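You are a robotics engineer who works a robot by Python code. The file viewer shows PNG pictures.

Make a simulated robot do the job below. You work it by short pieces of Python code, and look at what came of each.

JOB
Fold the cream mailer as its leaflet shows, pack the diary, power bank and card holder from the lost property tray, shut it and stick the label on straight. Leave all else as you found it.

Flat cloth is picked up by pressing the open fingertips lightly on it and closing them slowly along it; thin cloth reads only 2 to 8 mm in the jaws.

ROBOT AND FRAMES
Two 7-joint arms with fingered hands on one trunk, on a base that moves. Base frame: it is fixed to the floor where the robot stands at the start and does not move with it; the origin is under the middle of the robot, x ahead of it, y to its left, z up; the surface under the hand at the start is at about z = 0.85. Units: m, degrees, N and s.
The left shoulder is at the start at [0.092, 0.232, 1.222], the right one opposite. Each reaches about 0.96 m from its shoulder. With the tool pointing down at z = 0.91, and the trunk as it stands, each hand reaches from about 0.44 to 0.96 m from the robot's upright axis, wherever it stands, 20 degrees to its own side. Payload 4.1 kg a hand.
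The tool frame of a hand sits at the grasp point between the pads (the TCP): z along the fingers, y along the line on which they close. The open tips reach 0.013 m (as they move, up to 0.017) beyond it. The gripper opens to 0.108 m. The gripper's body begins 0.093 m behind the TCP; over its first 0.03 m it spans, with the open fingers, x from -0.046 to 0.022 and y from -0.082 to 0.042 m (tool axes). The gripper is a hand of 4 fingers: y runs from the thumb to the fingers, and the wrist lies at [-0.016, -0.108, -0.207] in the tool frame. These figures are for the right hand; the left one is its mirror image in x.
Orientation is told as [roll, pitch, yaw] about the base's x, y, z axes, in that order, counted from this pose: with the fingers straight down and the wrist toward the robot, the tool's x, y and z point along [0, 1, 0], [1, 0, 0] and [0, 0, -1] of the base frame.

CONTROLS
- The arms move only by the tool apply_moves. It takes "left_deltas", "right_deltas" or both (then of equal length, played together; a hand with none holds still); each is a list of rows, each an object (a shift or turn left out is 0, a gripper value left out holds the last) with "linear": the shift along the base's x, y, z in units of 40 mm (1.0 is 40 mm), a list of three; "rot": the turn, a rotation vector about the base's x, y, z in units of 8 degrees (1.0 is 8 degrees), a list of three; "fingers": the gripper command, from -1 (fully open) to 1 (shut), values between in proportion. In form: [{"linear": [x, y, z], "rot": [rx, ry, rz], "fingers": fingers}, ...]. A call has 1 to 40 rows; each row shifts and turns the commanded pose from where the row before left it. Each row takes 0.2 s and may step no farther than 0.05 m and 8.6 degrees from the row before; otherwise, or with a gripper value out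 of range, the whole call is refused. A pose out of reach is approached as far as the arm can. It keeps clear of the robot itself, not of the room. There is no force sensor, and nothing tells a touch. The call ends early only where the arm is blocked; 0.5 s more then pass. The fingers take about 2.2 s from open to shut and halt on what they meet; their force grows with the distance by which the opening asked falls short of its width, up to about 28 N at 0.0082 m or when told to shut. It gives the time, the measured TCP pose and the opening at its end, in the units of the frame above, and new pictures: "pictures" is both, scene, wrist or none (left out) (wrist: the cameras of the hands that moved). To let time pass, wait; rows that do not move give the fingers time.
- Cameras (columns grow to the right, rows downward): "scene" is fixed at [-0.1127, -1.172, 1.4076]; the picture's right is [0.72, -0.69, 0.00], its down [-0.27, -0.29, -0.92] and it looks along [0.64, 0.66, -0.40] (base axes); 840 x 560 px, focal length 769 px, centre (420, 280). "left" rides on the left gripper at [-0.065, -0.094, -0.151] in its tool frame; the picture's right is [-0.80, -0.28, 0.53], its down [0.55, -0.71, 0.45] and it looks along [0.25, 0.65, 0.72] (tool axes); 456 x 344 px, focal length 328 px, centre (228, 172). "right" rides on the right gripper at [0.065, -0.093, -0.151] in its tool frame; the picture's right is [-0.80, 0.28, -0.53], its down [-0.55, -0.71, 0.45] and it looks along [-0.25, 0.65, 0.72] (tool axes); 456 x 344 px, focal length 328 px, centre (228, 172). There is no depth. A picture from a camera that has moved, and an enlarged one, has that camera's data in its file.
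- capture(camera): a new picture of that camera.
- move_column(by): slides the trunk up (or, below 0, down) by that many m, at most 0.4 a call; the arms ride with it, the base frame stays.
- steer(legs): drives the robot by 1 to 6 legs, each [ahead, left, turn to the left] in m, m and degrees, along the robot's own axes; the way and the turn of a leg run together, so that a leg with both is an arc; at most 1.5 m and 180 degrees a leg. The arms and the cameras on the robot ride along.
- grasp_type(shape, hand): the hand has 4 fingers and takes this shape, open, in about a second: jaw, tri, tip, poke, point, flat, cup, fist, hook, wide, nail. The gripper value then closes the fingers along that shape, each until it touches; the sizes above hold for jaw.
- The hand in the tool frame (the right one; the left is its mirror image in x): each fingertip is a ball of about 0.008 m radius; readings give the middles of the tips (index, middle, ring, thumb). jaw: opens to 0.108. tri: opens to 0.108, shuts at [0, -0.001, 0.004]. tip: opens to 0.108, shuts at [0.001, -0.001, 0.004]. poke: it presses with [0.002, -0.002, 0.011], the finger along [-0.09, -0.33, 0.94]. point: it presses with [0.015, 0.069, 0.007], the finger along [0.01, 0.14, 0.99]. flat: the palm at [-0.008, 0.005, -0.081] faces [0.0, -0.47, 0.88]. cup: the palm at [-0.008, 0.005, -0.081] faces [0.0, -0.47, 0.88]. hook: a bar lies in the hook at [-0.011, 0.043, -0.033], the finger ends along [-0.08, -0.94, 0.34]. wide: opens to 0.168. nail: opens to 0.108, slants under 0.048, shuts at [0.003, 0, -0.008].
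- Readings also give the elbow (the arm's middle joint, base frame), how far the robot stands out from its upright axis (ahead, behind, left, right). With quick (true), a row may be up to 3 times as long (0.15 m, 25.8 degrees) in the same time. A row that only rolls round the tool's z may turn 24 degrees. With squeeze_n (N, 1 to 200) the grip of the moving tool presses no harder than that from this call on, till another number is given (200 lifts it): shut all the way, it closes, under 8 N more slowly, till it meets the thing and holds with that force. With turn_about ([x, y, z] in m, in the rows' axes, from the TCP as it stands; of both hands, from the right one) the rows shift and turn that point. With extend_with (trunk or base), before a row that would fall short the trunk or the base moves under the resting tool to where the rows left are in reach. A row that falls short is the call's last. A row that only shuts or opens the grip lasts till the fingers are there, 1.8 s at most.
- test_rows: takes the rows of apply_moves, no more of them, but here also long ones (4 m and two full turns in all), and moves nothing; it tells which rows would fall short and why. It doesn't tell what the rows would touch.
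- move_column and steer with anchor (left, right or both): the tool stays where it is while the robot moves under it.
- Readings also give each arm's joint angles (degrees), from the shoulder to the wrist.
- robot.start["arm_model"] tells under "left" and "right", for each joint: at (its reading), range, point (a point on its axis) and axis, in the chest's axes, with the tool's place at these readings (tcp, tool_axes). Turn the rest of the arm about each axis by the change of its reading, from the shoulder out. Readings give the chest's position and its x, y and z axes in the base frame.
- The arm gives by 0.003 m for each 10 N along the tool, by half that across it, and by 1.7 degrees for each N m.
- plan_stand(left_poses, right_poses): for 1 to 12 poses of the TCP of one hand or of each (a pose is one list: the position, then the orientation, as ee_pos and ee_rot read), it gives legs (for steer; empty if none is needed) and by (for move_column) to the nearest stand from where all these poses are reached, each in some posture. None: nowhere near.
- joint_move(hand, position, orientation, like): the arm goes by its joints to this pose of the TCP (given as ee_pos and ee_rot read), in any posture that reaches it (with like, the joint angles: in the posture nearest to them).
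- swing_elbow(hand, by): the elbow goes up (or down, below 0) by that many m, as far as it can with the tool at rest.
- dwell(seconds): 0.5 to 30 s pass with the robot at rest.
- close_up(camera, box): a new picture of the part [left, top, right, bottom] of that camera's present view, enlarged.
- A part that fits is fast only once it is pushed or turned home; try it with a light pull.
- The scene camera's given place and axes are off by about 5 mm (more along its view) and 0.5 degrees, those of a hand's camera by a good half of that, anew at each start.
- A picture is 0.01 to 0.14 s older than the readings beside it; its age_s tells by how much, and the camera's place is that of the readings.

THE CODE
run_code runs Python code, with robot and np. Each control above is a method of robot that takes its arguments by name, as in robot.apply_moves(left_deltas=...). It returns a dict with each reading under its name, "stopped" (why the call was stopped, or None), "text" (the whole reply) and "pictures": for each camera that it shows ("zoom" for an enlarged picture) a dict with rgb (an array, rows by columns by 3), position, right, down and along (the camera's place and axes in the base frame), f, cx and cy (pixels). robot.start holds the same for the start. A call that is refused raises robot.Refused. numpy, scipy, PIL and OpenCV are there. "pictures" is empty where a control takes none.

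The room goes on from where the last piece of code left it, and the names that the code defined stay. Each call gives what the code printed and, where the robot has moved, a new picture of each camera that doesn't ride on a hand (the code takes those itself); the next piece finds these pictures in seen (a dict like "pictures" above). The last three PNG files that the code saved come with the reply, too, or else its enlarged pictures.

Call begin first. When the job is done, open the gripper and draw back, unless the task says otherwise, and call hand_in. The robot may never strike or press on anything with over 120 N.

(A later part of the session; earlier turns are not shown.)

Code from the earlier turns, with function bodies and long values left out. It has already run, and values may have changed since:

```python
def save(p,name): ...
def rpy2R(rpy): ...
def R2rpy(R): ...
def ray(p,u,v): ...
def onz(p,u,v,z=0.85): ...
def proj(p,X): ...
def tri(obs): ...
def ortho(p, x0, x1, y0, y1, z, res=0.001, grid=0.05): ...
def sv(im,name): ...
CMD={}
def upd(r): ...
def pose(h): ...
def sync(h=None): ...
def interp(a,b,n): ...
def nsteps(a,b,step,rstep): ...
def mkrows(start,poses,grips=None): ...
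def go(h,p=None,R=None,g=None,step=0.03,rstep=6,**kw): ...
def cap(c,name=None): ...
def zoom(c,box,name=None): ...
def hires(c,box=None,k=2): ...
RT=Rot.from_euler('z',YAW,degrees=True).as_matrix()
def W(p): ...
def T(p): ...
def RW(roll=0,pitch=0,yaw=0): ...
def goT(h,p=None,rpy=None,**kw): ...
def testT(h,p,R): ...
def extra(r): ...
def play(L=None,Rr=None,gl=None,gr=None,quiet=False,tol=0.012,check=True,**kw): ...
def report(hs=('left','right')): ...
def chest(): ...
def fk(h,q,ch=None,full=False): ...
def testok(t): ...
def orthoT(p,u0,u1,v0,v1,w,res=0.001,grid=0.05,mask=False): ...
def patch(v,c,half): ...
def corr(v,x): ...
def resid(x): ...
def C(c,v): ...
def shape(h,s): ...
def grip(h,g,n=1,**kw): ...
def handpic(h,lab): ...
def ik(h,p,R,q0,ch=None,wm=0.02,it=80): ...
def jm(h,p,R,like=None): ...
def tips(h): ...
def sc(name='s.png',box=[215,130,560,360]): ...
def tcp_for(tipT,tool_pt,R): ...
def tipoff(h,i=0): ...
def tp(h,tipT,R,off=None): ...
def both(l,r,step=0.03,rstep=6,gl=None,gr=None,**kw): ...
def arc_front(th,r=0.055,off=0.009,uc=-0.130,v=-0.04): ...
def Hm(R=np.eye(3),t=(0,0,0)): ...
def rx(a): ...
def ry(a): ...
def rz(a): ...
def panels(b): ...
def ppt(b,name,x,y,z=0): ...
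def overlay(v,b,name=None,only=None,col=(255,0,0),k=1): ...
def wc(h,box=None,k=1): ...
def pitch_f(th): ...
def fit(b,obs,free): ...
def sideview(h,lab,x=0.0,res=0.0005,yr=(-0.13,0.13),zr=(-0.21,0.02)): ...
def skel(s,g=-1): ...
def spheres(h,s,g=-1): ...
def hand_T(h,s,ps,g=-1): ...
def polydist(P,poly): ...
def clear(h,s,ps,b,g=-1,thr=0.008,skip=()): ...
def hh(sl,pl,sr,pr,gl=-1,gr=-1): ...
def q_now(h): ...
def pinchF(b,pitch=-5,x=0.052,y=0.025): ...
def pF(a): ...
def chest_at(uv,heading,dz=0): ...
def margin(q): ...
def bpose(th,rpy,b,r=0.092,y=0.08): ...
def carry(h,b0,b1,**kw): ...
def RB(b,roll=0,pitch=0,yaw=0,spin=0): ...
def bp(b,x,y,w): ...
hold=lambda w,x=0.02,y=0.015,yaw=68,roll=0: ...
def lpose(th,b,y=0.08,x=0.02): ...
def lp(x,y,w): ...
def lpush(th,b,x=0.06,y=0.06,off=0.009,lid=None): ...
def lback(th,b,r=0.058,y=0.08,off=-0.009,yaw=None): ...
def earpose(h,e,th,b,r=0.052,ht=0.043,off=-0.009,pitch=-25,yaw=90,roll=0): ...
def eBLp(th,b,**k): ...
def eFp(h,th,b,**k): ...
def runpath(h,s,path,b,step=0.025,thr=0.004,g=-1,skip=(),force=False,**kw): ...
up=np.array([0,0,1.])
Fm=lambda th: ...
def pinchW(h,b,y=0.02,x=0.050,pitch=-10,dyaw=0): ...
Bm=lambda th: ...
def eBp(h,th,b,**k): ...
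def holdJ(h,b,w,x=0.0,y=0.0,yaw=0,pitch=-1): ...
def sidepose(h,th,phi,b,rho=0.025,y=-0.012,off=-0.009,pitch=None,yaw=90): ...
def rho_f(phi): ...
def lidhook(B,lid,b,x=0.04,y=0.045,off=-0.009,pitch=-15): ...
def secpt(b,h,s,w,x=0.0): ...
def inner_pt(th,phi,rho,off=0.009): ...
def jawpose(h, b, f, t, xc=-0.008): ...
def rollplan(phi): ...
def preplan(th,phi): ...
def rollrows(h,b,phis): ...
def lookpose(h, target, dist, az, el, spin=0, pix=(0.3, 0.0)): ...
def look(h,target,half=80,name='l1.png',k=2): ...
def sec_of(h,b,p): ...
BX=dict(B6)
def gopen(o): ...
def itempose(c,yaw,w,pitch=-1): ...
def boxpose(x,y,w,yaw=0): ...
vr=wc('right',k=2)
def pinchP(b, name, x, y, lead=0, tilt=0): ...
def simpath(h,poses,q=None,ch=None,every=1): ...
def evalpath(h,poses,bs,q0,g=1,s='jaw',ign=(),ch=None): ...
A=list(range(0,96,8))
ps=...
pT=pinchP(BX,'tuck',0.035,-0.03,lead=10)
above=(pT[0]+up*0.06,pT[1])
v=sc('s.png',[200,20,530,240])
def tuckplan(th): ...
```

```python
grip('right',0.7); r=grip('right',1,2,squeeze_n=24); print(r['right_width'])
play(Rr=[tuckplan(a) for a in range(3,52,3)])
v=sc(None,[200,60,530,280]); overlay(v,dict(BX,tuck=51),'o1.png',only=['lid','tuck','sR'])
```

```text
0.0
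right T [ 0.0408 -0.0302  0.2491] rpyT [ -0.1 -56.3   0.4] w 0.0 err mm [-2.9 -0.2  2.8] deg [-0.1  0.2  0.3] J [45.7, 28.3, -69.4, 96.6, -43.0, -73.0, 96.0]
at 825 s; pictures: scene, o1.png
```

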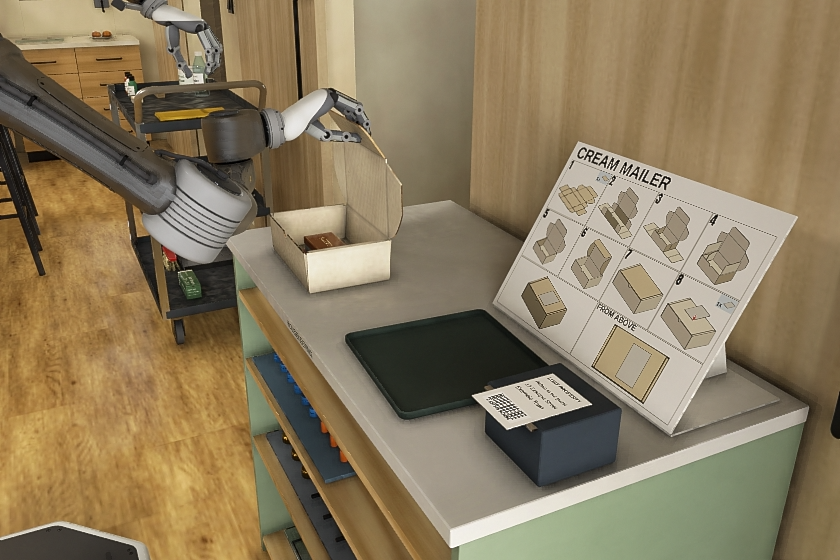

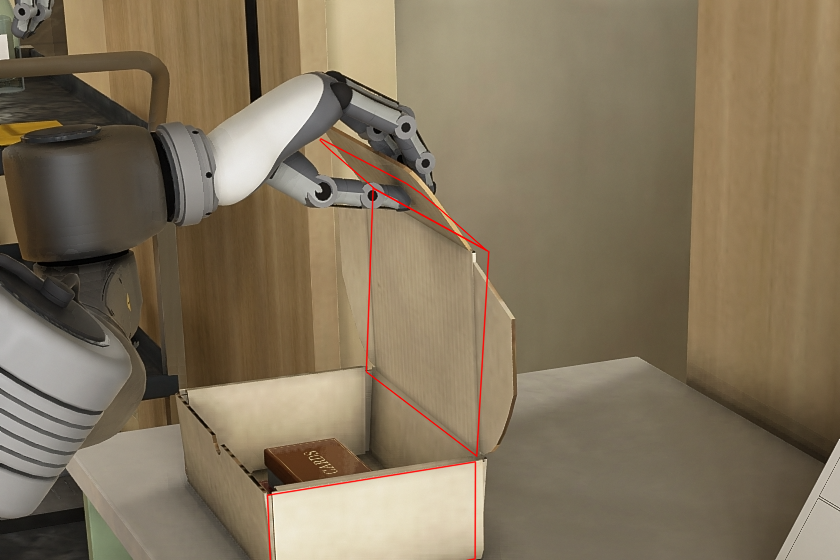

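```python
v=sc('s.png',[240,90,450,300])
print(v['rgb'].shape, tips('right'))
```

```text
(560, 840, 3) [[ 0.0477 -0.0225  0.2531]
 [ 0.0479 -0.0399  0.2532]
 [ 0.0452 -0.058   0.2564]
 [ 0.0384 -0.0291  0.2419]]
at 825 s; pictures: s.png
```

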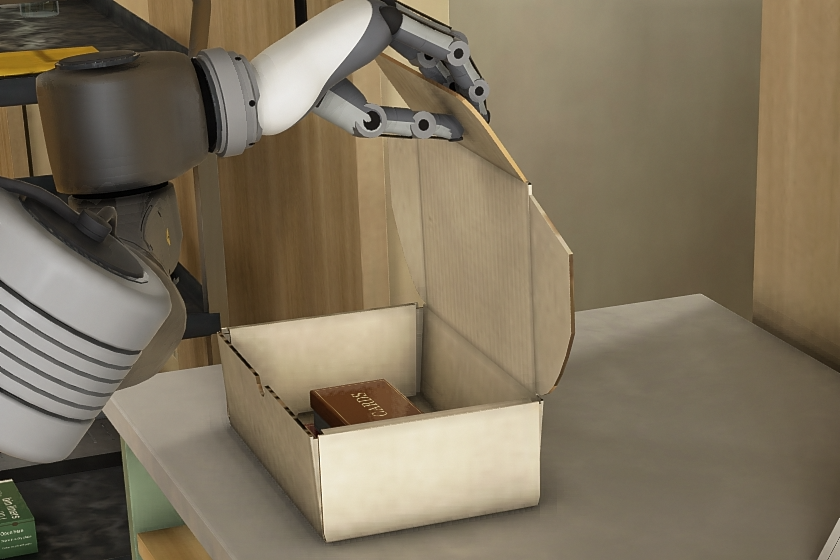

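```python
obs=[(v,'sR',(0,-0.0755),(326,541)),(v,'sR',(0,0.0755),(538,506)),(v,'sR',(0.074,-0.0755),(321,436)),(v,'sR',(0.074,0.0755),(541,401)),
(v,'sL',(0.074,0.0755),(224,329)),
(v,'lid',(0.1455,-0.106),(529,184)),(v,'lid',(0,-0.106),(535,394)),(v,'lid',(0,0.106),(423,305)),(v,'dR',(0.064,0.116),(572,253)),(v,'dR',(0.064,0.063),(573,333)),(v,'tuck',(0.047,-0.1015),(487,123)),(v,'tuck',(0.061,0.096),(377,57))]
B7=fit(dict(BX,tuck=30),obs,['u','v','yaw','B','lid','tuck'])
overlay(v,B7,'o1.png',only=['lid','tuck','sR','dR','F','B'])
M=panels(B7)['tuck'][0]; print((tips('right')-M[:3,3])@M[:3,:3])
```

```text
{'u': -0.0105, 'v': 0.0032, 'yaw': -1.3325, 'B': 88.7465, 'lid': 1.9239, 'tuck': 33.7912} res 4.2
[[ 0.0354 -0.0244 -0.0044]
 [ 0.035  -0.0418 -0.005 ]
 [ 0.039  -0.0598 -0.0049]
 [ 0.0313 -0.0311  0.0094]]
at 825 s; pictures: o1.png
```

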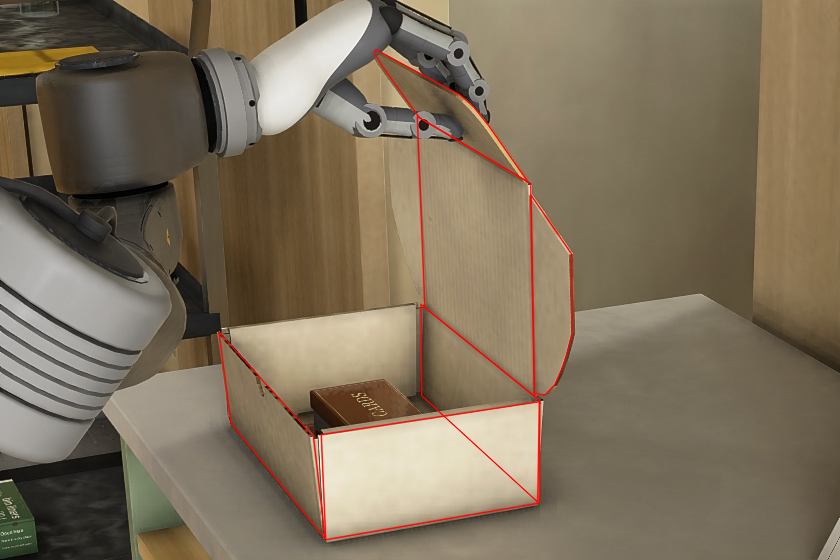

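```python
r=upd(robot.dwell(seconds=0.5)); report(['right']); print(r['right_elbow'], r['chest position'])
v=sc(None,[240,90,450,300]); overlay(v,B7,'o1.png',only=['lid','tuck','sR','dR','F','B'])
```

```text
right T [ 0.0409 -0.0305  0.2488] rpyT [ -0.1 -56.3   0.4] w 0.0 err mm [-2.8 -0.5  2.5] deg [-0.1  0.2  0.3] J [45.6, 28.3, -69.4, 96.6, -43.1, -72.9, 96.1]
[0.3139, -0.3295, 1.1066] [0.0718, 0.1185, 1.3337]
at 825 s; pictures: scene, o1.png
```

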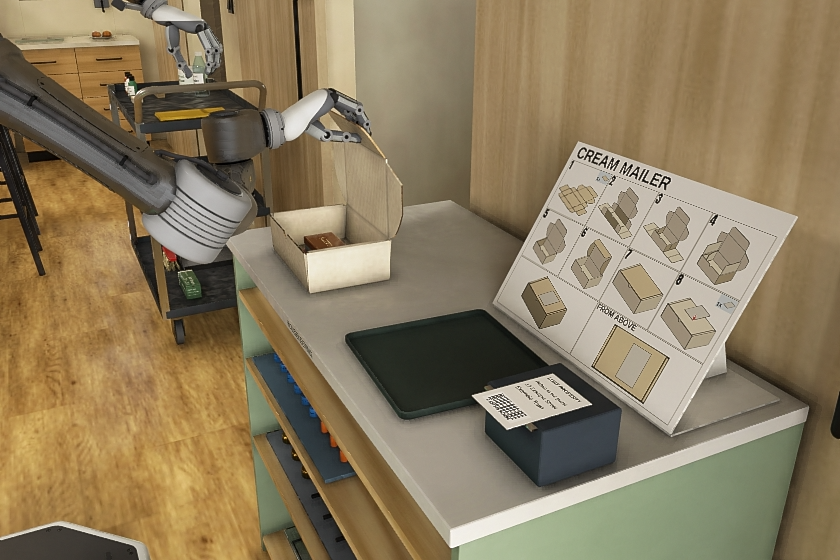

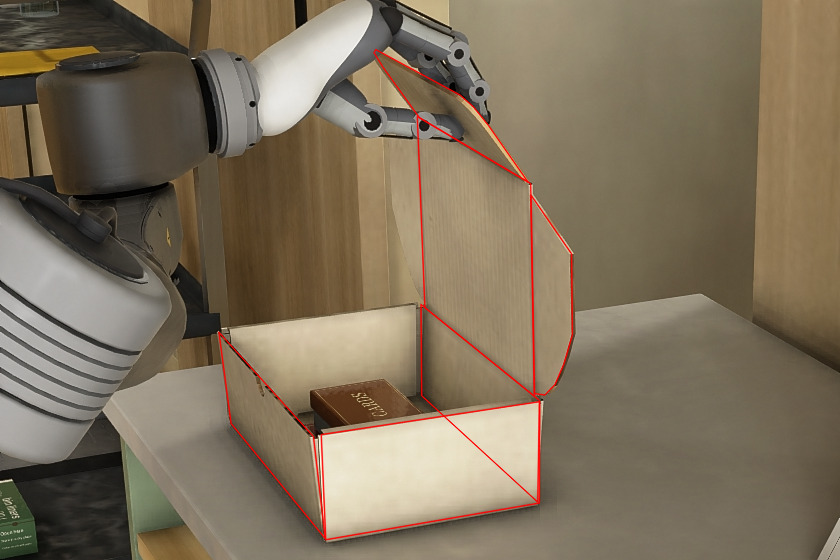

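```python
B7p=dict(B7,lid=0.0)
def tuckplan2(th):
    lead=22-(th-34)*(22+18)/(92-34)
    b=dict(B7p,tuck=th,yaw=B7['yaw'])
    p,R=pinchP(dict(b,yaw=0),'tuck',0.034,-0.032,lead=lead)
    return tp('right',ppt(b,'tuck',0.034,-0.032,0.002),R,[0,0,0.003])
print(T(tuckplan2(34)[0]),T(tuckplan2(44)[0]),T(CMD['right'][0]))
play(Rr=[tuckplan2(a) for a in range(44,69,3)])
v=sc(None,[240,90,450,300]); overlay(v,dict(B7p,tuck=68),'o1.png',only=['lid','tuck','sR','dR','F','B'])
```

```text
[ 0.0462 -0.0302  0.2507] [ 0.0416 -0.0301  0.2467] [ 0.0437 -0.03    0.2463]
right T [ 0.0327 -0.0301  0.2408] rpyT [ -0.2 -65.8   0.3] w 0.0 err mm [-1.2 -0.2  6.5] deg [-0.1 -0.5  0.1] J [43.5, 27.5, -71.8, 91.0, -57.0, -73.3, 105.1]
at 828 s; pictures: scene, o1.png
```

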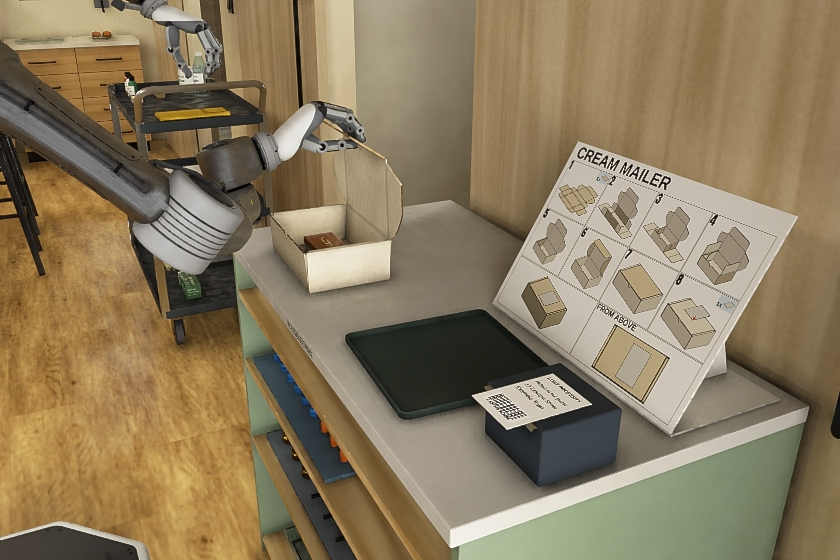

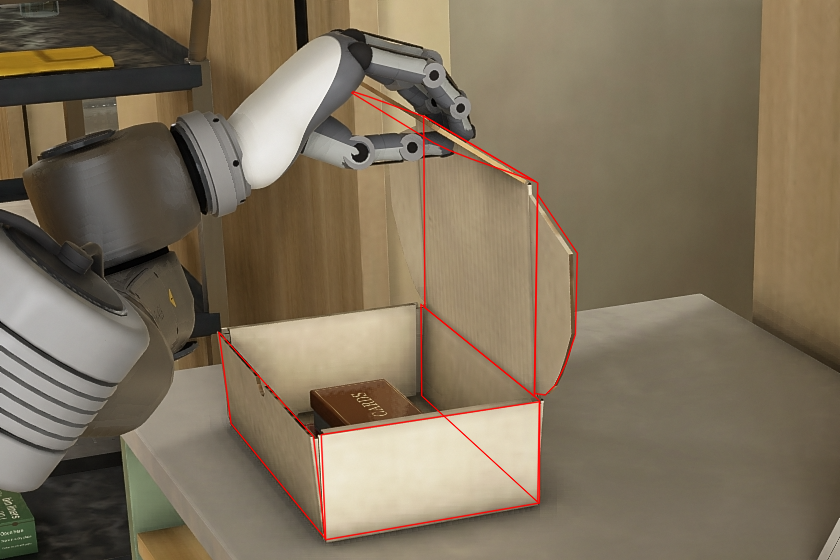

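```python
r=grip('right',1,3,squeeze_n=8); report(['right']); print(tips('right'))
v=sc(None,[240,90,450,300]); overlay(v,dict(B7p,tuck=68),'o1.png',only=['lid','tuck','sR','dR','F','B'])
```

```text
right T [ 0.0334 -0.0298  0.2399] rpyT [ -0.1 -65.9   0.5] w 0.0006 err mm [-0.6  0.1  5.6] deg [-0.  -0.6  0.4] J [43.5, 27.6, -71.9, 91.0, -57.0, -73.1, 105.2]
[[ 0.0414 -0.0206  0.2448]
 [ 0.0403 -0.0382  0.2456]
 [ 0.0359 -0.0571  0.2475]
 [ 0.0324 -0.0292  0.233 ]]
at 829 s; pictures: scene, o1.png
```

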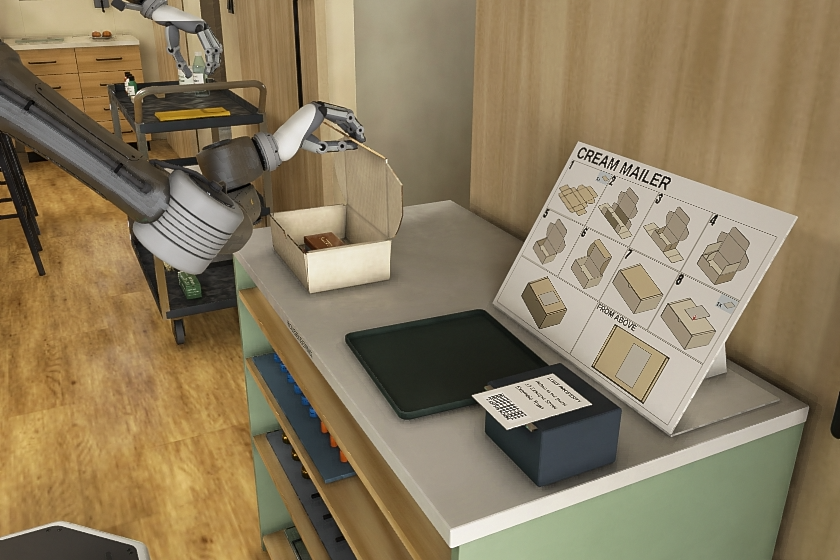

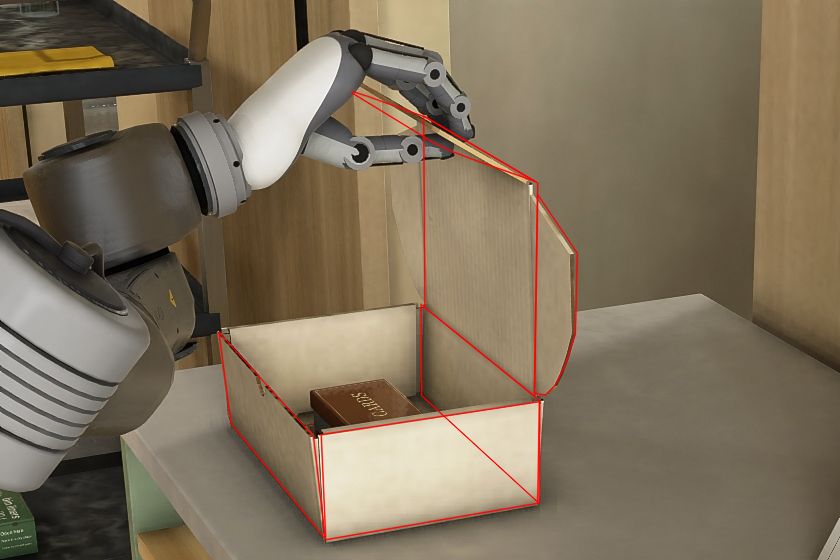

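```python
play(Rr=[tuckplan2(a) for a in range(71,84,3)])
play(Rr=[tuckplan2(a) for a in range(86,96,3)])
v=sc(None,[240,90,450,300]); overlay(v,dict(B7p,tuck=90),'o1.png',only=['lid','tuck','sR','dR','F','B']); print(tips('right'))
```

```text
right T [ 0.0302 -0.0294  0.2293] rpyT [  0.  -70.3   0.2] w 0.0 err mm [-1.8  0.5  3.9] deg [ 0.  -0.3  0.2] J [42.8, 26.7, -73.1, 86.9, -63.3, -74.1, 110.3]
right T [ 0.0302 -0.0293  0.2214] rpyT [  1.2 -74.1  -1. ] w 0.0002 err mm [-1.9  0.6  3.3] deg [ 0.3 -0.4  0.2] J [43.0, 26.0, -74.8, 82.9, -67.8, -75.8, 115.5]
[[ 0.037  -0.0192  0.2276]
 [ 0.0353 -0.039   0.2279]
 [ 0.0328 -0.0566  0.2286]
 [ 0.0303 -0.0288  0.2127]]
at 832 s; pictures: scene, o1.png
```

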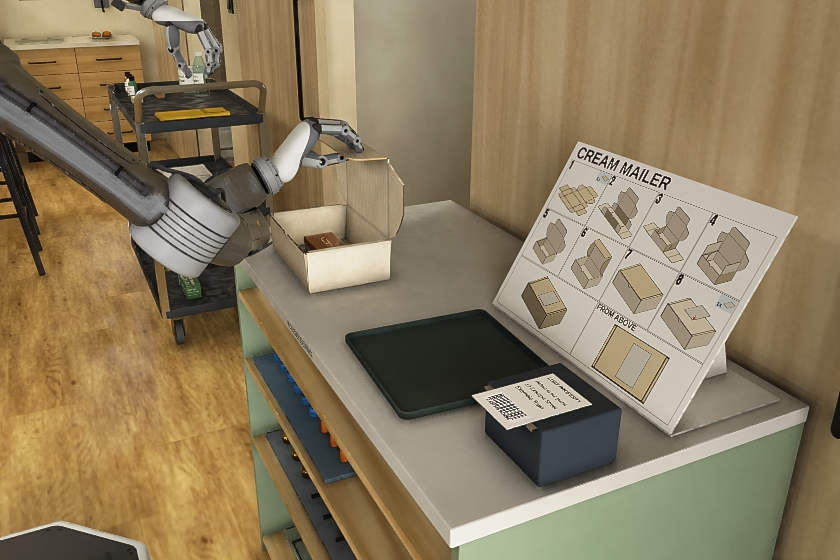

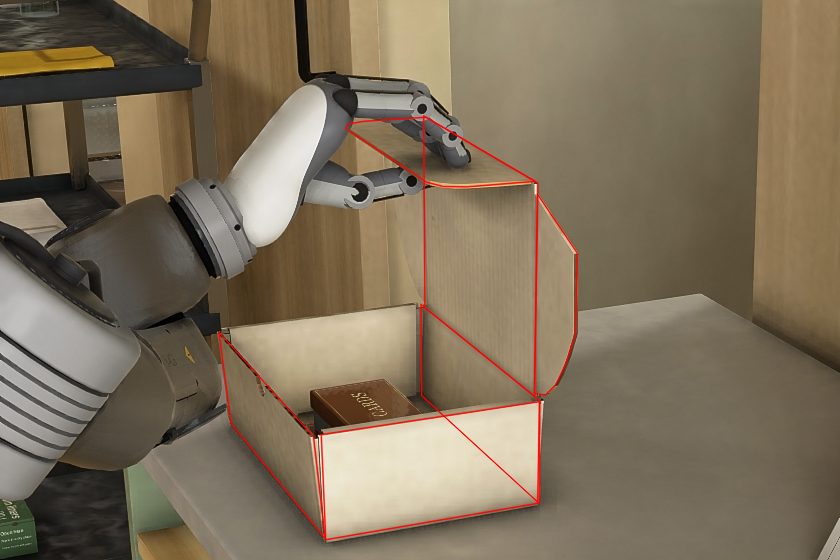

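```python
play(Rr=[tuckplan2(a) for a in range(90,54,-5)])
grip('right',0.3,2)
v=sc(None,[240,90,450,300]); overlay(v,dict(B7p,tuck=55),'o0.png',only=['lid','tuck','sR','dR','F','B'])
p,R=CMD['right']; go('right',p-R[:,2]*0.07,R,step=0.015)
v=sc('s.png',[240,90,450,300]); overlay(v,dict(B7p,tuck=55),'o1.png',only=['lid','tuck','sR','dR','F','B'])
```

```text
right T [ 0.0376 -0.0294  0.2419] rpyT [  0.3 -61.2  -0.2] w 0.0 err mm [0.1 0.6 0.5] deg [0.1 0.1 0.1] J [44.2, 27.8, -70.6, 93.7, -50.6, -72.9, 100.9]
right T [-0.0241 -0.0316  0.2726] rpyT [  0.3 -61.3  -0.2] w 0.0362 err mm [-0.2 -1.6 -2.4] deg [ 0.1 -0.   0.1] J [41.3, 29.1, -70.6, 107.2, -50.9, -80.1, 92.0]
at 838 s; pictures: scene, o0.png, s.png, o1.png
```

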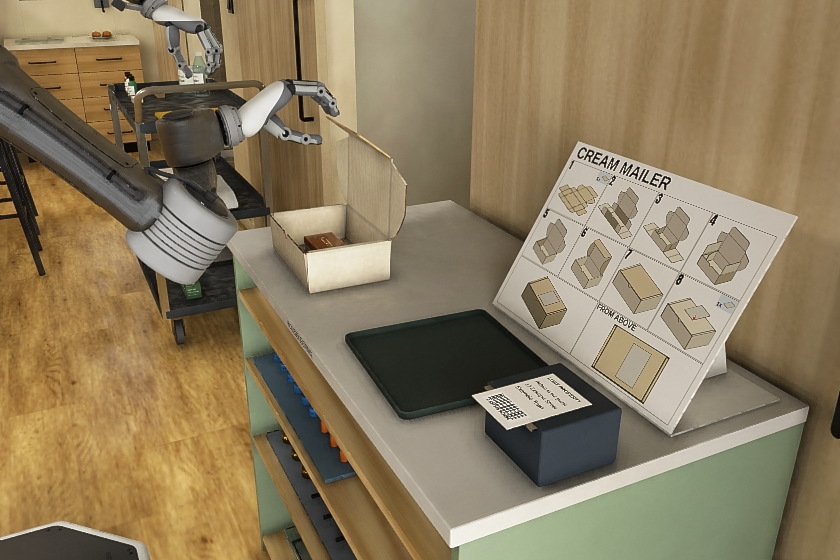

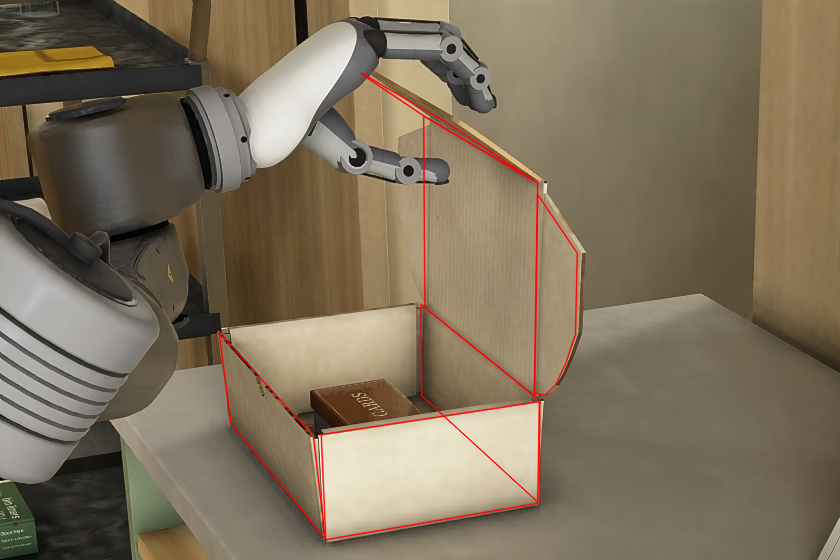

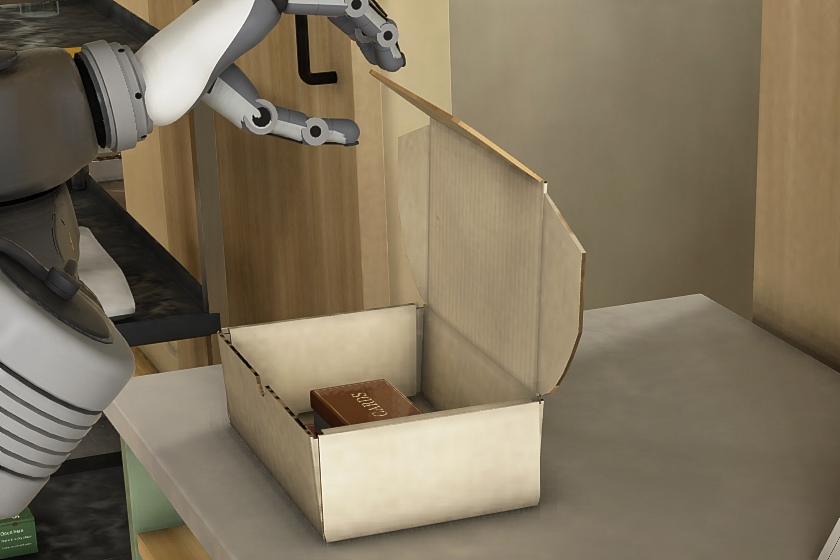

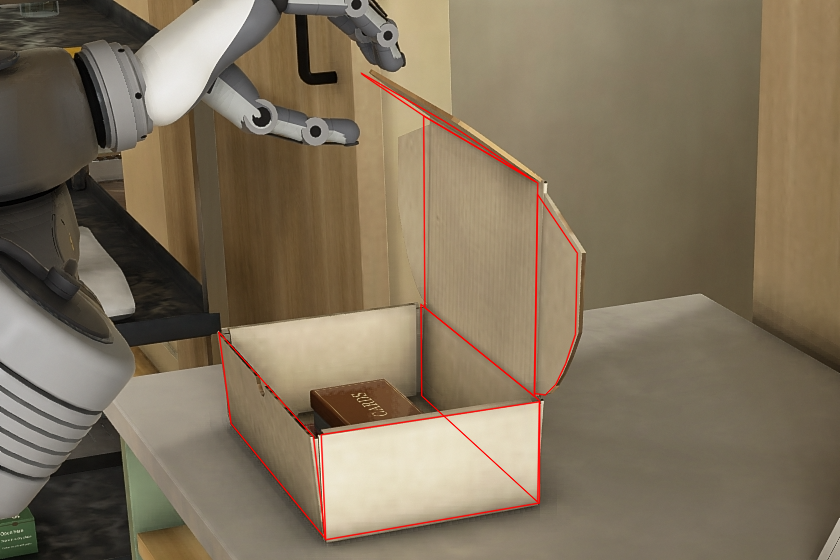

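```python
obs=[(v,'sR',(0,-0.0755),(326,541)),(v,'sR',(0,0.0755),(538,506)),(v,'sR',(0.074,-0.0755),(321,436)),(v,'sR',(0.074,0.0755),(541,401)),
(v,'sL',(0.074,0.0755),(224,329)),
(v,'lid',(0.1455,-0.106),(545,182)),(v,'lid',(0,-0.106),(537,394)),(v,'lid',(0,0.106),(424,305)),(v,'dR',(0.064,0.116),(584,252)),(v,'dR',(0.064,0.063),(580,333)),(v,'dL',(0.064,-0.116),(399,138)),(v,'tuck',(0.047,-0.1015),(481,137)),(v,'tuck',(0.061,0.096),(373,72))]
B8=fit(dict(B7,tuck=55),obs,['u','v','yaw','B','lid','tuck'])
p,R=CMD['right']; go('right',W([-0.10,-0.10,0.30]),RW(0,-35,10))
vr=wc('right',k=2); overlay(vr,B8,'o2.png',only=['lid','tuck','dL','dR','sL','F','B'])
def dustpose(h,b,th,psi,d=0.042,s=0.097,tilt=30):
    nm='dR' if h=='right' else 'dL'; sg=1 if h=='right' else -1
    return pinchP(dict(b,**{nm:th}),nm,d,sg*s,lead=psi-th,tilt=sg*tilt)
PLAN=[(0,5),(5,14),(10,22),(15,30),(20,37),(26,43),(32,49),(40,54),(48,57),(56,59),(64,60),(72,61),(80,62),(88,62)]
for tilt in (20,30):
  for h in ('right','left'):
    bs=[dict(B8,dR=a,dL=a) for a,_ in PLAN]; ps=[dustpose(h,B8,a,psi,tilt=tilt) for a,psi in PLAN]
    print(h,tilt,evalpath(h,ps,bs,[50,40,-60,90,40,-60,70],ign=()))
  print(hh('jaw',dustpose('left',B8,88,62,tilt=tilt),'jaw',dustpose('right',B8,88,62,tilt=tilt),1,1))
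```

```text
{'u': -0.0105, 'v': 0.0033, 'yaw': -1.3177, 'B': 87.7653, 'lid': -0.1269, 'tuck': 53.3895} res 6.5
right T [-0.1013 -0.0998  0.2992] rpyT [  0.  -35.1   9.8] w 0.0365 err mm [-1.3  0.2 -0.8] deg [ 0.  -0.1 -0.2] J [41.0, 45.4, -62.0, 138.3, -12.0, -85.4, 75.5]
right 20 {'err': np.float64(0.0), 'marg': 21, 'dq': 35, 'q0': [37, 46, -45, 90, 80, -16, 57], 'q1': [13, -2, -24, 96, -46, -54, 127], 'cl': {'dR': ('rngT', -4.0)}}
left 20 {'err': np.float64(0.0), 'marg': 22, 'dq': 38, 'q0': [37, 44, -39, 86, 91, -24, 43], 'q1': [13, -1, -22, 97, -42, -52, 123], 'cl': {'dL': ('rngT', -4.0)}}
('wrist', 'wrist', 91)
right 30 {'err': np.float64(0.0), 'marg': 23, 'dq': 24, 'q0': [37, 45, -43, 93, 63, -26, 67], 'q1': [18, 0, -26, 99, -38, -68, 118], 'cl': {'dR': ('rngT', -5.2)}}
left 30 {'err': np.float64(0.0), 'marg': 24, 'dq': 28, 'q0': [40, 47, -44, 90, 73, -26, 58], 'q1': [18, 1, -25, 100, -34, -66, 115], 'cl': {'dL': ('rngT', -5.2)}}
('wrist', 'wrist', 78)
at 839 s; pictures: scene, o2.png
```

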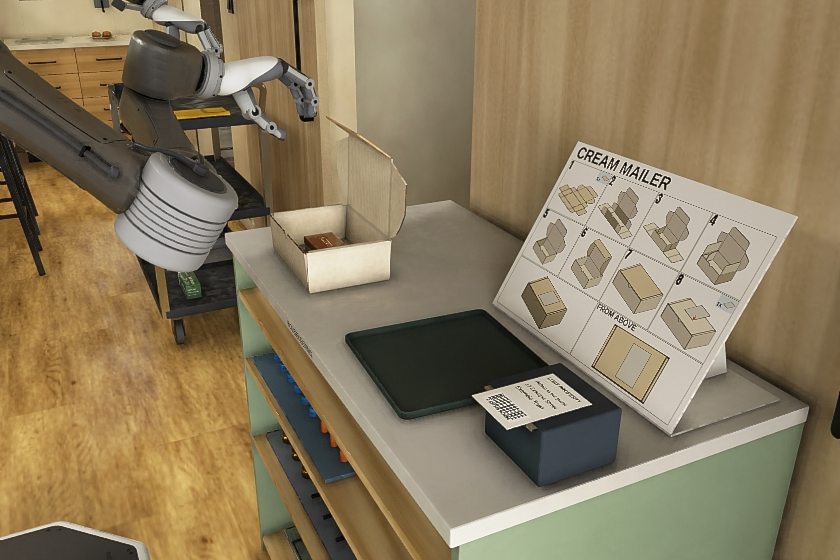

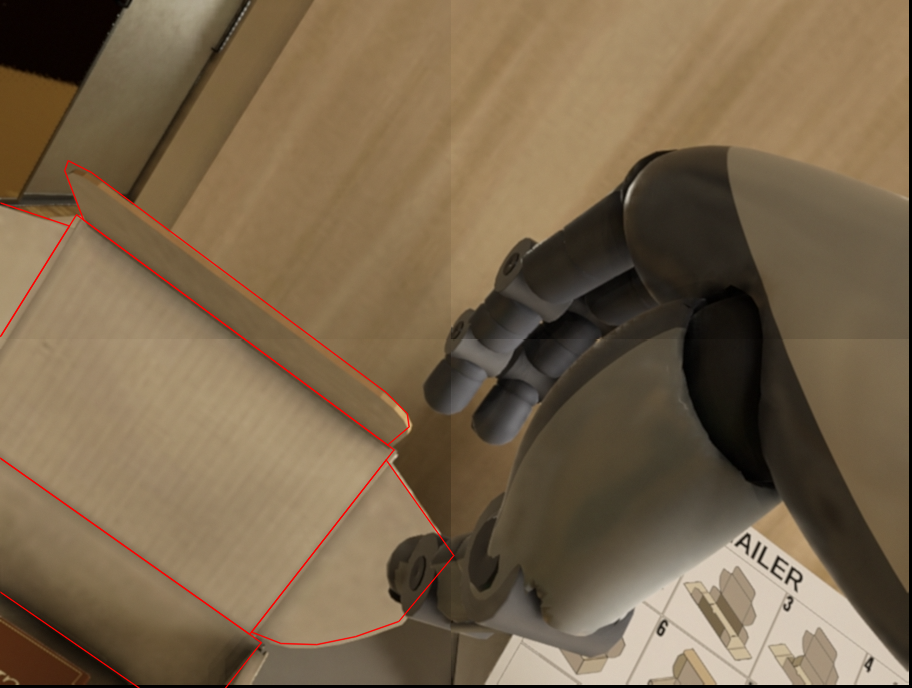

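```python
BX=dict(B8)
def back(ps,d): return (ps[0]-ps[1][:,2]*d,ps[1])
dr=dustpose('right',BX,0,5); dl=dustpose('left',BX,0,5)
print(R2rpy(RT.T@dr[1]),R2rpy(RT.T@dl[1]))
grip('right',0.2); grip('left',0.2)
mid=(W([-0.02,-0.20,0.27]),interp(CMD['right'],dr,2)[0][1])
runpath('right','jaw',[mid,back(dr,0.06)],BX,g=0.2,thr=0.01)
runpath('left','jaw',[back(dl,0.06)],BX,g=0.2,thr=0.01)
vr=wc('right',k=2); overlay(vr,BX,'o2.png',only=['lid','tuck','dL','dR','sL','sR','F','B'])
vl=wc('left',k=2); overlay(vl,BX,'o1.png',only=['lid','tuck','dL','dR','sL','sR','F','B'])
```

```text
[59.7941  2.3526 -6.3219] [-59.7941   2.3526   3.6866]
right T [ 0.0635 -0.2016  0.2047] rpyT [59.9  2.3 -6.6] w 0.0426 err mm [ 0.1 -0.8  0.2] deg [ 0.1 -0.1 -0.3] J [44.2, 59.3, -56.7, 96.7, 70.3, -15.5, 72.7]
left T [0.0731 0.2055 0.2038] rpyT [-59.6   2.3   3.3] w 0.0439 err mm [ 0.4  1.7 -0.7] deg [ 0.2 -0.  -0.4] J [33.8, 46.1, -27.3, 91.4, 79.4, -39.3, 47.0]
at 848 s; pictures: scene, o2.png, o1.png
```

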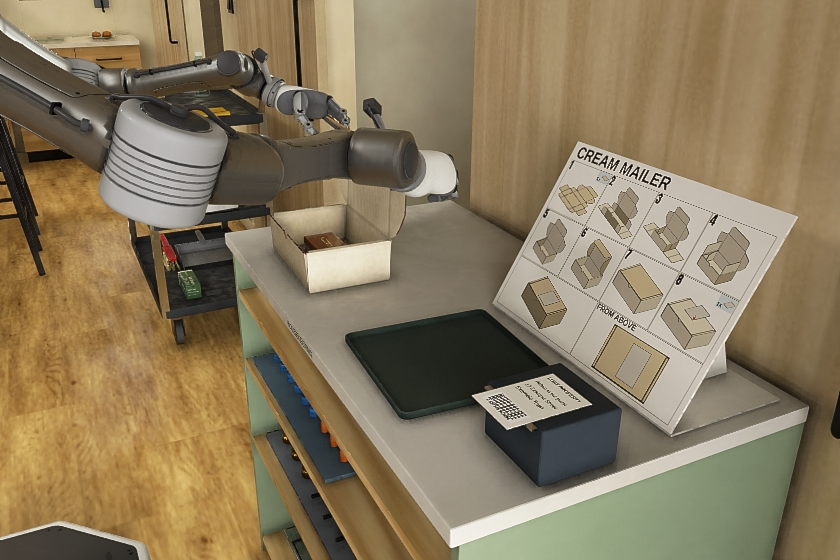

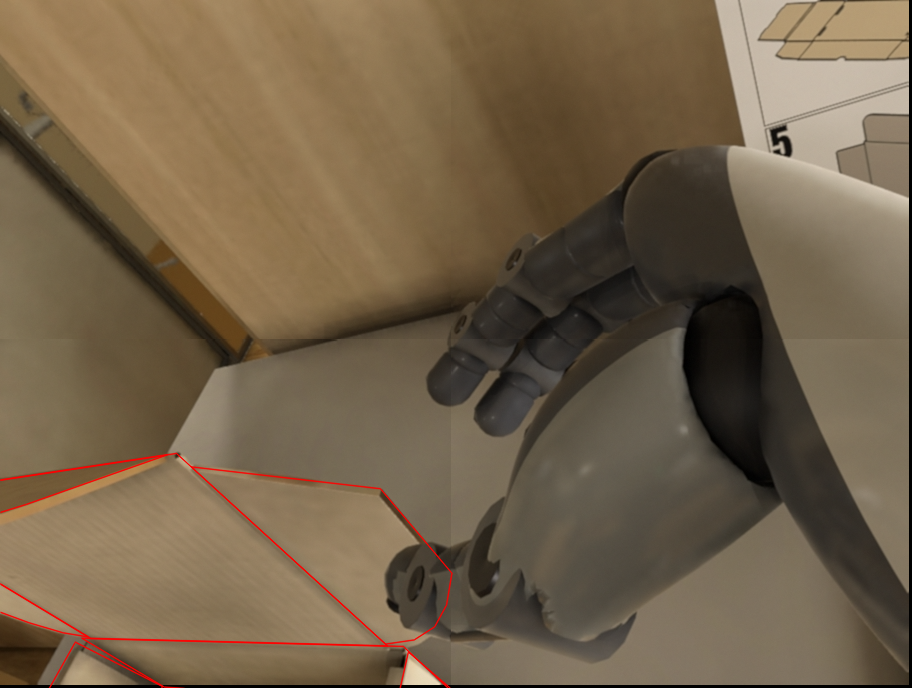

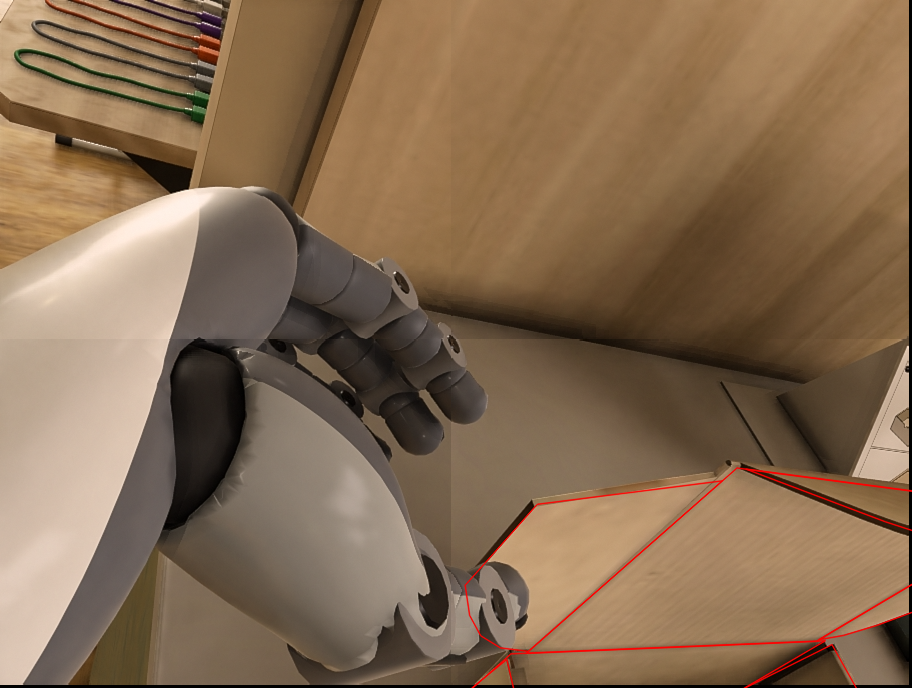

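```python
r=upd(robot.swing_elbow(hand='right',by=-0.08)); report(['right'])
both(dl,dr,step=0.015)
play(L=[dl],Rr=[dr],gl=[0.7],gr=[0.7],quiet=True,squeeze_n=20)
r=play(L=[dl]*2,Rr=[dr]*2,gl=[1]*2,gr=[1]*2,squeeze_n=20)
def dplan(i0,i1,sub=2):
    out=[]
    for i in range(i0,i1):
        for k in range(1,sub+1):
            out.append(np.array(PLAN[i])+(np.array(PLAN[i+1])-np.array(PLAN[i]))*k/sub)
    return [dustpose('left',BX,*x) for x in out],[dustpose('right',BX,*x) for x in out]
L_,R_=dplan(0,6,3)
play(L=L_,Rr=R_)
Bt=dict(BX,dL=32,dR=32)
vr=wc('right',k=2); overlay(vr,Bt,'o2.png',only=['lid','tuck','dL','dR','sL','sR','F','B'])
vl=wc('left',k=2); overlay(vl,Bt,'o1.png',only=['lid','tuck','dL','dR','sL','sR','F','B'])
v=sc(None,[240,90,450,300]); overlay(v,Bt,'o0.png',only=['lid','tuck','sR','dR','F','B'])
```

```text
right T [ 0.0635 -0.2025  0.2043] rpyT [59.8  2.4 -6.7] w 0.0426 err mm [ 0.  -1.6 -0.2] deg [ 0.   0.  -0.4] J [33.4, 48.9, -33.8, 96.3, 69.9, -32.6, 60.3]
left T [0.0743 0.1526 0.1749] rpyT [-59.7   2.4   3.4] w 0.0439 err mm [-0.5  0.7  0.5] deg [ 0.1  0.1 -0.3] J [34.1, 40.8, -31.5, 90.7, 70.9, -36.1, 52.1]
right T [ 0.068  -0.1496  0.173 ] rpyT [59.8  2.3 -6.7] w 0.0426 err mm [ 0.1 -0.4 -1.4] deg [-0.  -0.1 -0.4] J [33.3, 41.4, -35.7, 94.3, 59.5, -32.3, 65.1]
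left T [0.0748 0.1522 0.1749] rpyT [-59.6   2.3   3.4] w 0.0004 err mm [-0.1  0.3  0.5] deg [ 0.2 -0.  -0.3] J [34.2, 40.8, -31.5, 90.7, 70.8, -36.1, 52.1]
right T [ 0.0681 -0.1494  0.1729] rpyT [59.8  2.2 -6.7] w 0.0 err mm [ 0.1 -0.3 -1.5] deg [-0.  -0.2 -0.4] J [33.2, 41.4, -35.7, 94.3, 59.5, -32.2, 65.0]
left T [0.0514 0.1457 0.1777] rpyT [-57.9   1.1  47.1] w 0.0004 err mm [0.6 0.5 2.3] deg [ 0.5 -0.1 -0.6] J [18.8, 12.8, -22.3, 103.1, -12.6, -57.9, 104.2]
right T [ 0.0442 -0.141   0.1755] rpyT [ 58.1   1.1 -50. ] w 0.0004 err mm [0.  0.3 0.1] deg [-0.4 -0.2  0.3] J [19.1, 13.1, -26.4, 103.2, -17.6, -60.5, 111.1]
at 860 s; pictures: scene, o2.png, o1.png, o0.png
```

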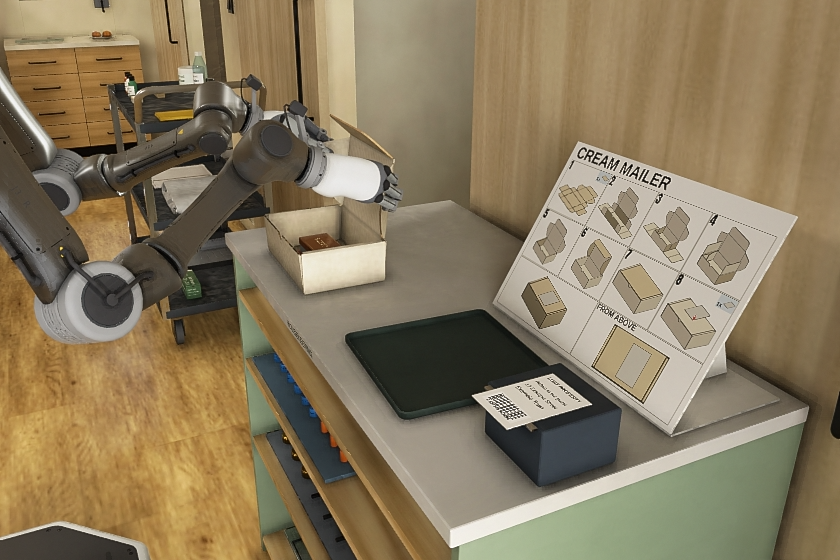

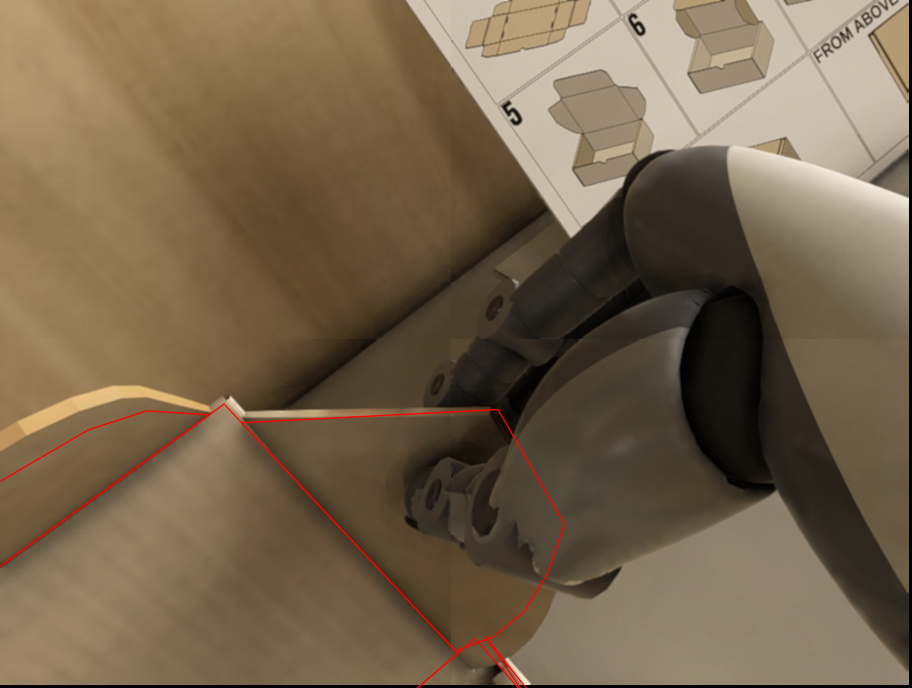

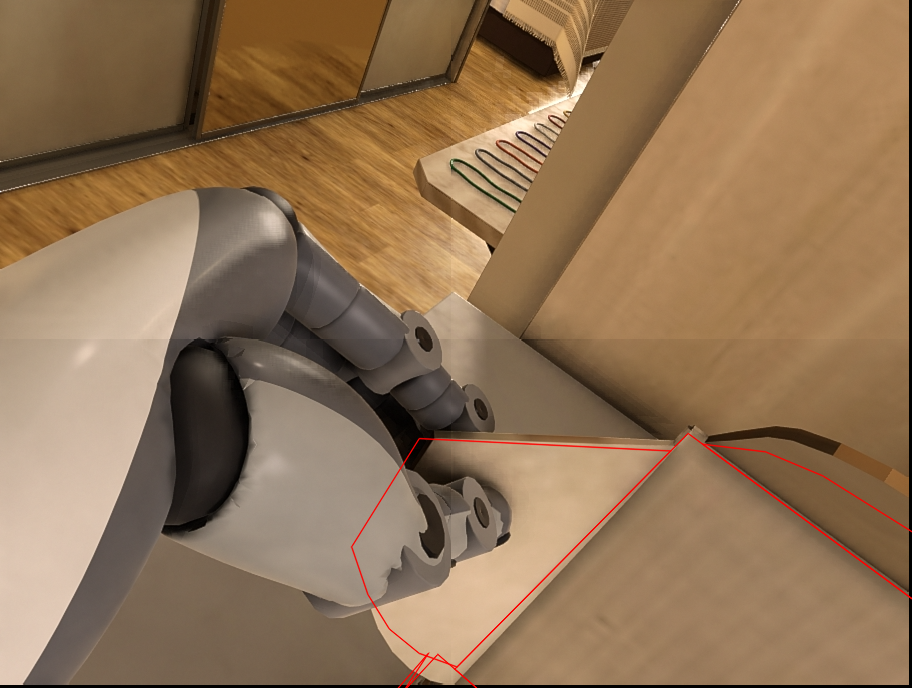

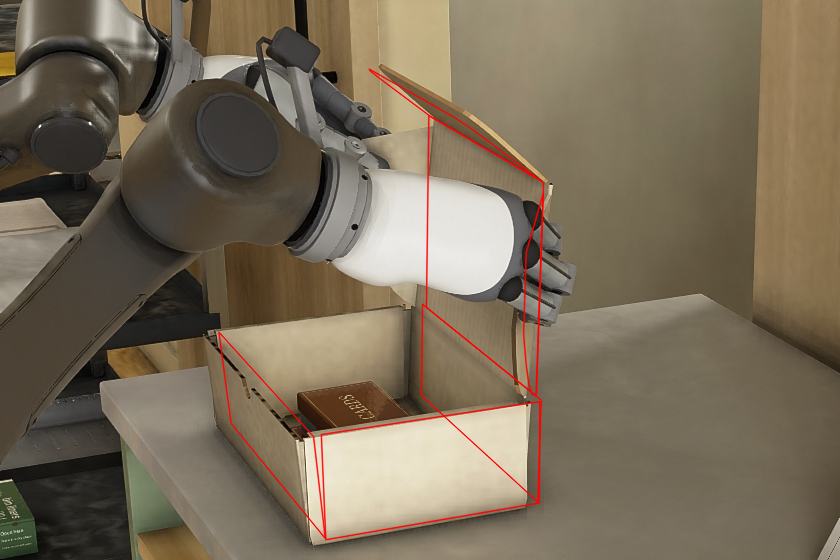

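```python
obs=[(v,'sR',(0,-0.0755),(315,544)),(v,'sR',(0,0.0755),(527,506)),(v,'sR',(0.074,-0.0755),(308,438)),(v,'sR',(0.074,0.0755),(528,404)),
(v,'sL',(0.074,0.0755),(212,333)),(v,'lid',(0.1455,-0.106),(551,185)),(v,'lid',(0,0.106),(414,308)),(v,'tuck',(0.061,0.096),(381,66)),
(vr,'lid',(0.1455,-0.106),(227,402)),(vr,'dR',(0.064,0.116),(498,412)),(vl,'lid',(0.1455,0.106),(692,431)),(vl,'dL',(0.064,-0.116),(420,436))]
B9=fit(dict(BX,dL=32,dR=32),obs,['u','v','yaw','B','lid','dL','dR'])
for h,n in (('left','dL'),('right','dR')):
    M=panels(B9)[n][0]; print(h,np.round((tips(h)-M[:3,3])@M[:3,:3],4)); 
    p,R=CMD[h]; print(np.round((T(p+R@[0,0,0.003])-M[:3,3])@M[:3,:3],4))
overlay(v,B9,'o0.png',only=['lid','tuck','sR','dR','F','B','dL'])
overlay(vr,B9,'o2.png',only=['lid','tuck','dL','dR','sL','sR','F','B'])
```

```text
{'u': -0.0194, 'v': 0.0026, 'yaw': -1.2373, 'B': 89.2452, 'lid': -6.8455, 'dL': 32.0945, 'dR': 35.4289} res 4.3
left [[ 0.0383 -0.1057 -0.0082]
 [ 0.0464 -0.0906 -0.0079]
 [ 0.0583 -0.0754 -0.0079]
 [ 0.0396 -0.0988  0.0052]]
[ 0.0415 -0.096  -0.0023]
right [[ 0.0378  0.1044 -0.0083]
 [ 0.0445  0.0866 -0.0083]
 [ 0.0558  0.0739 -0.0081]
 [ 0.0384  0.0971  0.0046]]
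[ 0.0403  0.0959 -0.0035]
at 860 s; pictures: o0.png, o2.png
```

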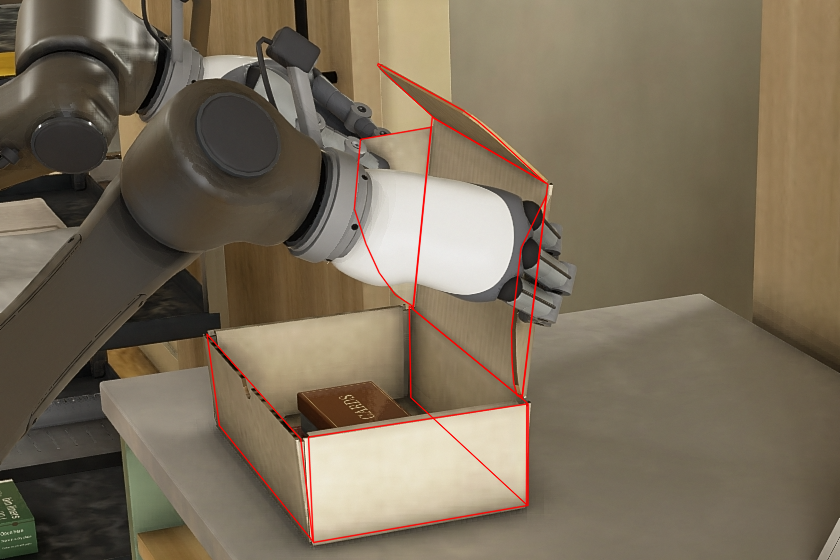

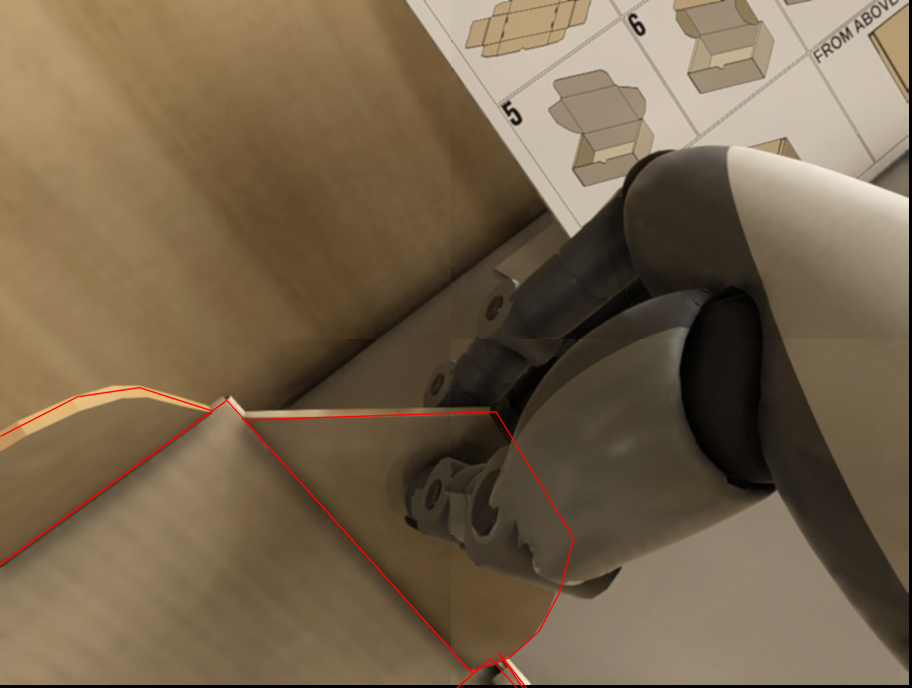

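```python
play(L=[CMD['left']]*2,Rr=[CMD['right']]*2,gl=[1]*2,gr=[1]*2,squeeze_n=7,quiet=True)
def dplan2(i0,i1,sub=2):
    L_,R_=dplan(i0,i1,sub); n=len(L_); out=[[],[]]
    for k in range(n):
        th=np.interp(i0+(k+1)/sub,range(len(PLAN)),[x[0] for x in PLAN])
        dz=0.0012*min(1,(th-32)/30)
        out[0].append((L_[k][0]+up*dz,L_[k][1])); out[1].append((R_[k][0]+up*dz,R_[k][1]))
    return out
L_,R_=dplan2(6,10,2); play(L=L_,Rr=R_)
Bt=dict(B9,dL=64,dR=64)
vr=wc('right',k=2); overlay(vr,Bt,'o2.png',only=['lid','tuck','dL','dR','sL','sR','F','B'])
vl=wc('left',k=2); overlay(vl,Bt,'o1.png',only=['lid','tuck','dL','dR','sL','sR','F','B'])
v=sc(None,[240,90,450,300]); overlay(v,Bt,'o0.png',only=['lid','tuck','sR','dR','F','B'])
```

```text
left T [0.0355 0.1298 0.1789] rpyT [-57.8   1.1  58.6] w 0.0005 err mm [0.9 1.9 1.7] deg [ 0.1  0.1 -0.1] J [20.3, 13.1, -31.3, 102.8, -26.2, -68.8, 122.0]
right T [ 0.0276 -0.1233  0.1786] rpyT [ 57.9   1.2 -61.6] w 0.0001 err mm [-1.2  0.1  1.4] deg [-0.   0.1 -0.3] J [21.7, 13.4, -35.8, 102.4, -29.1, -73.5, 128.1]
at 863 s; pictures: scene, o2.png, o1.png, o0.png
```

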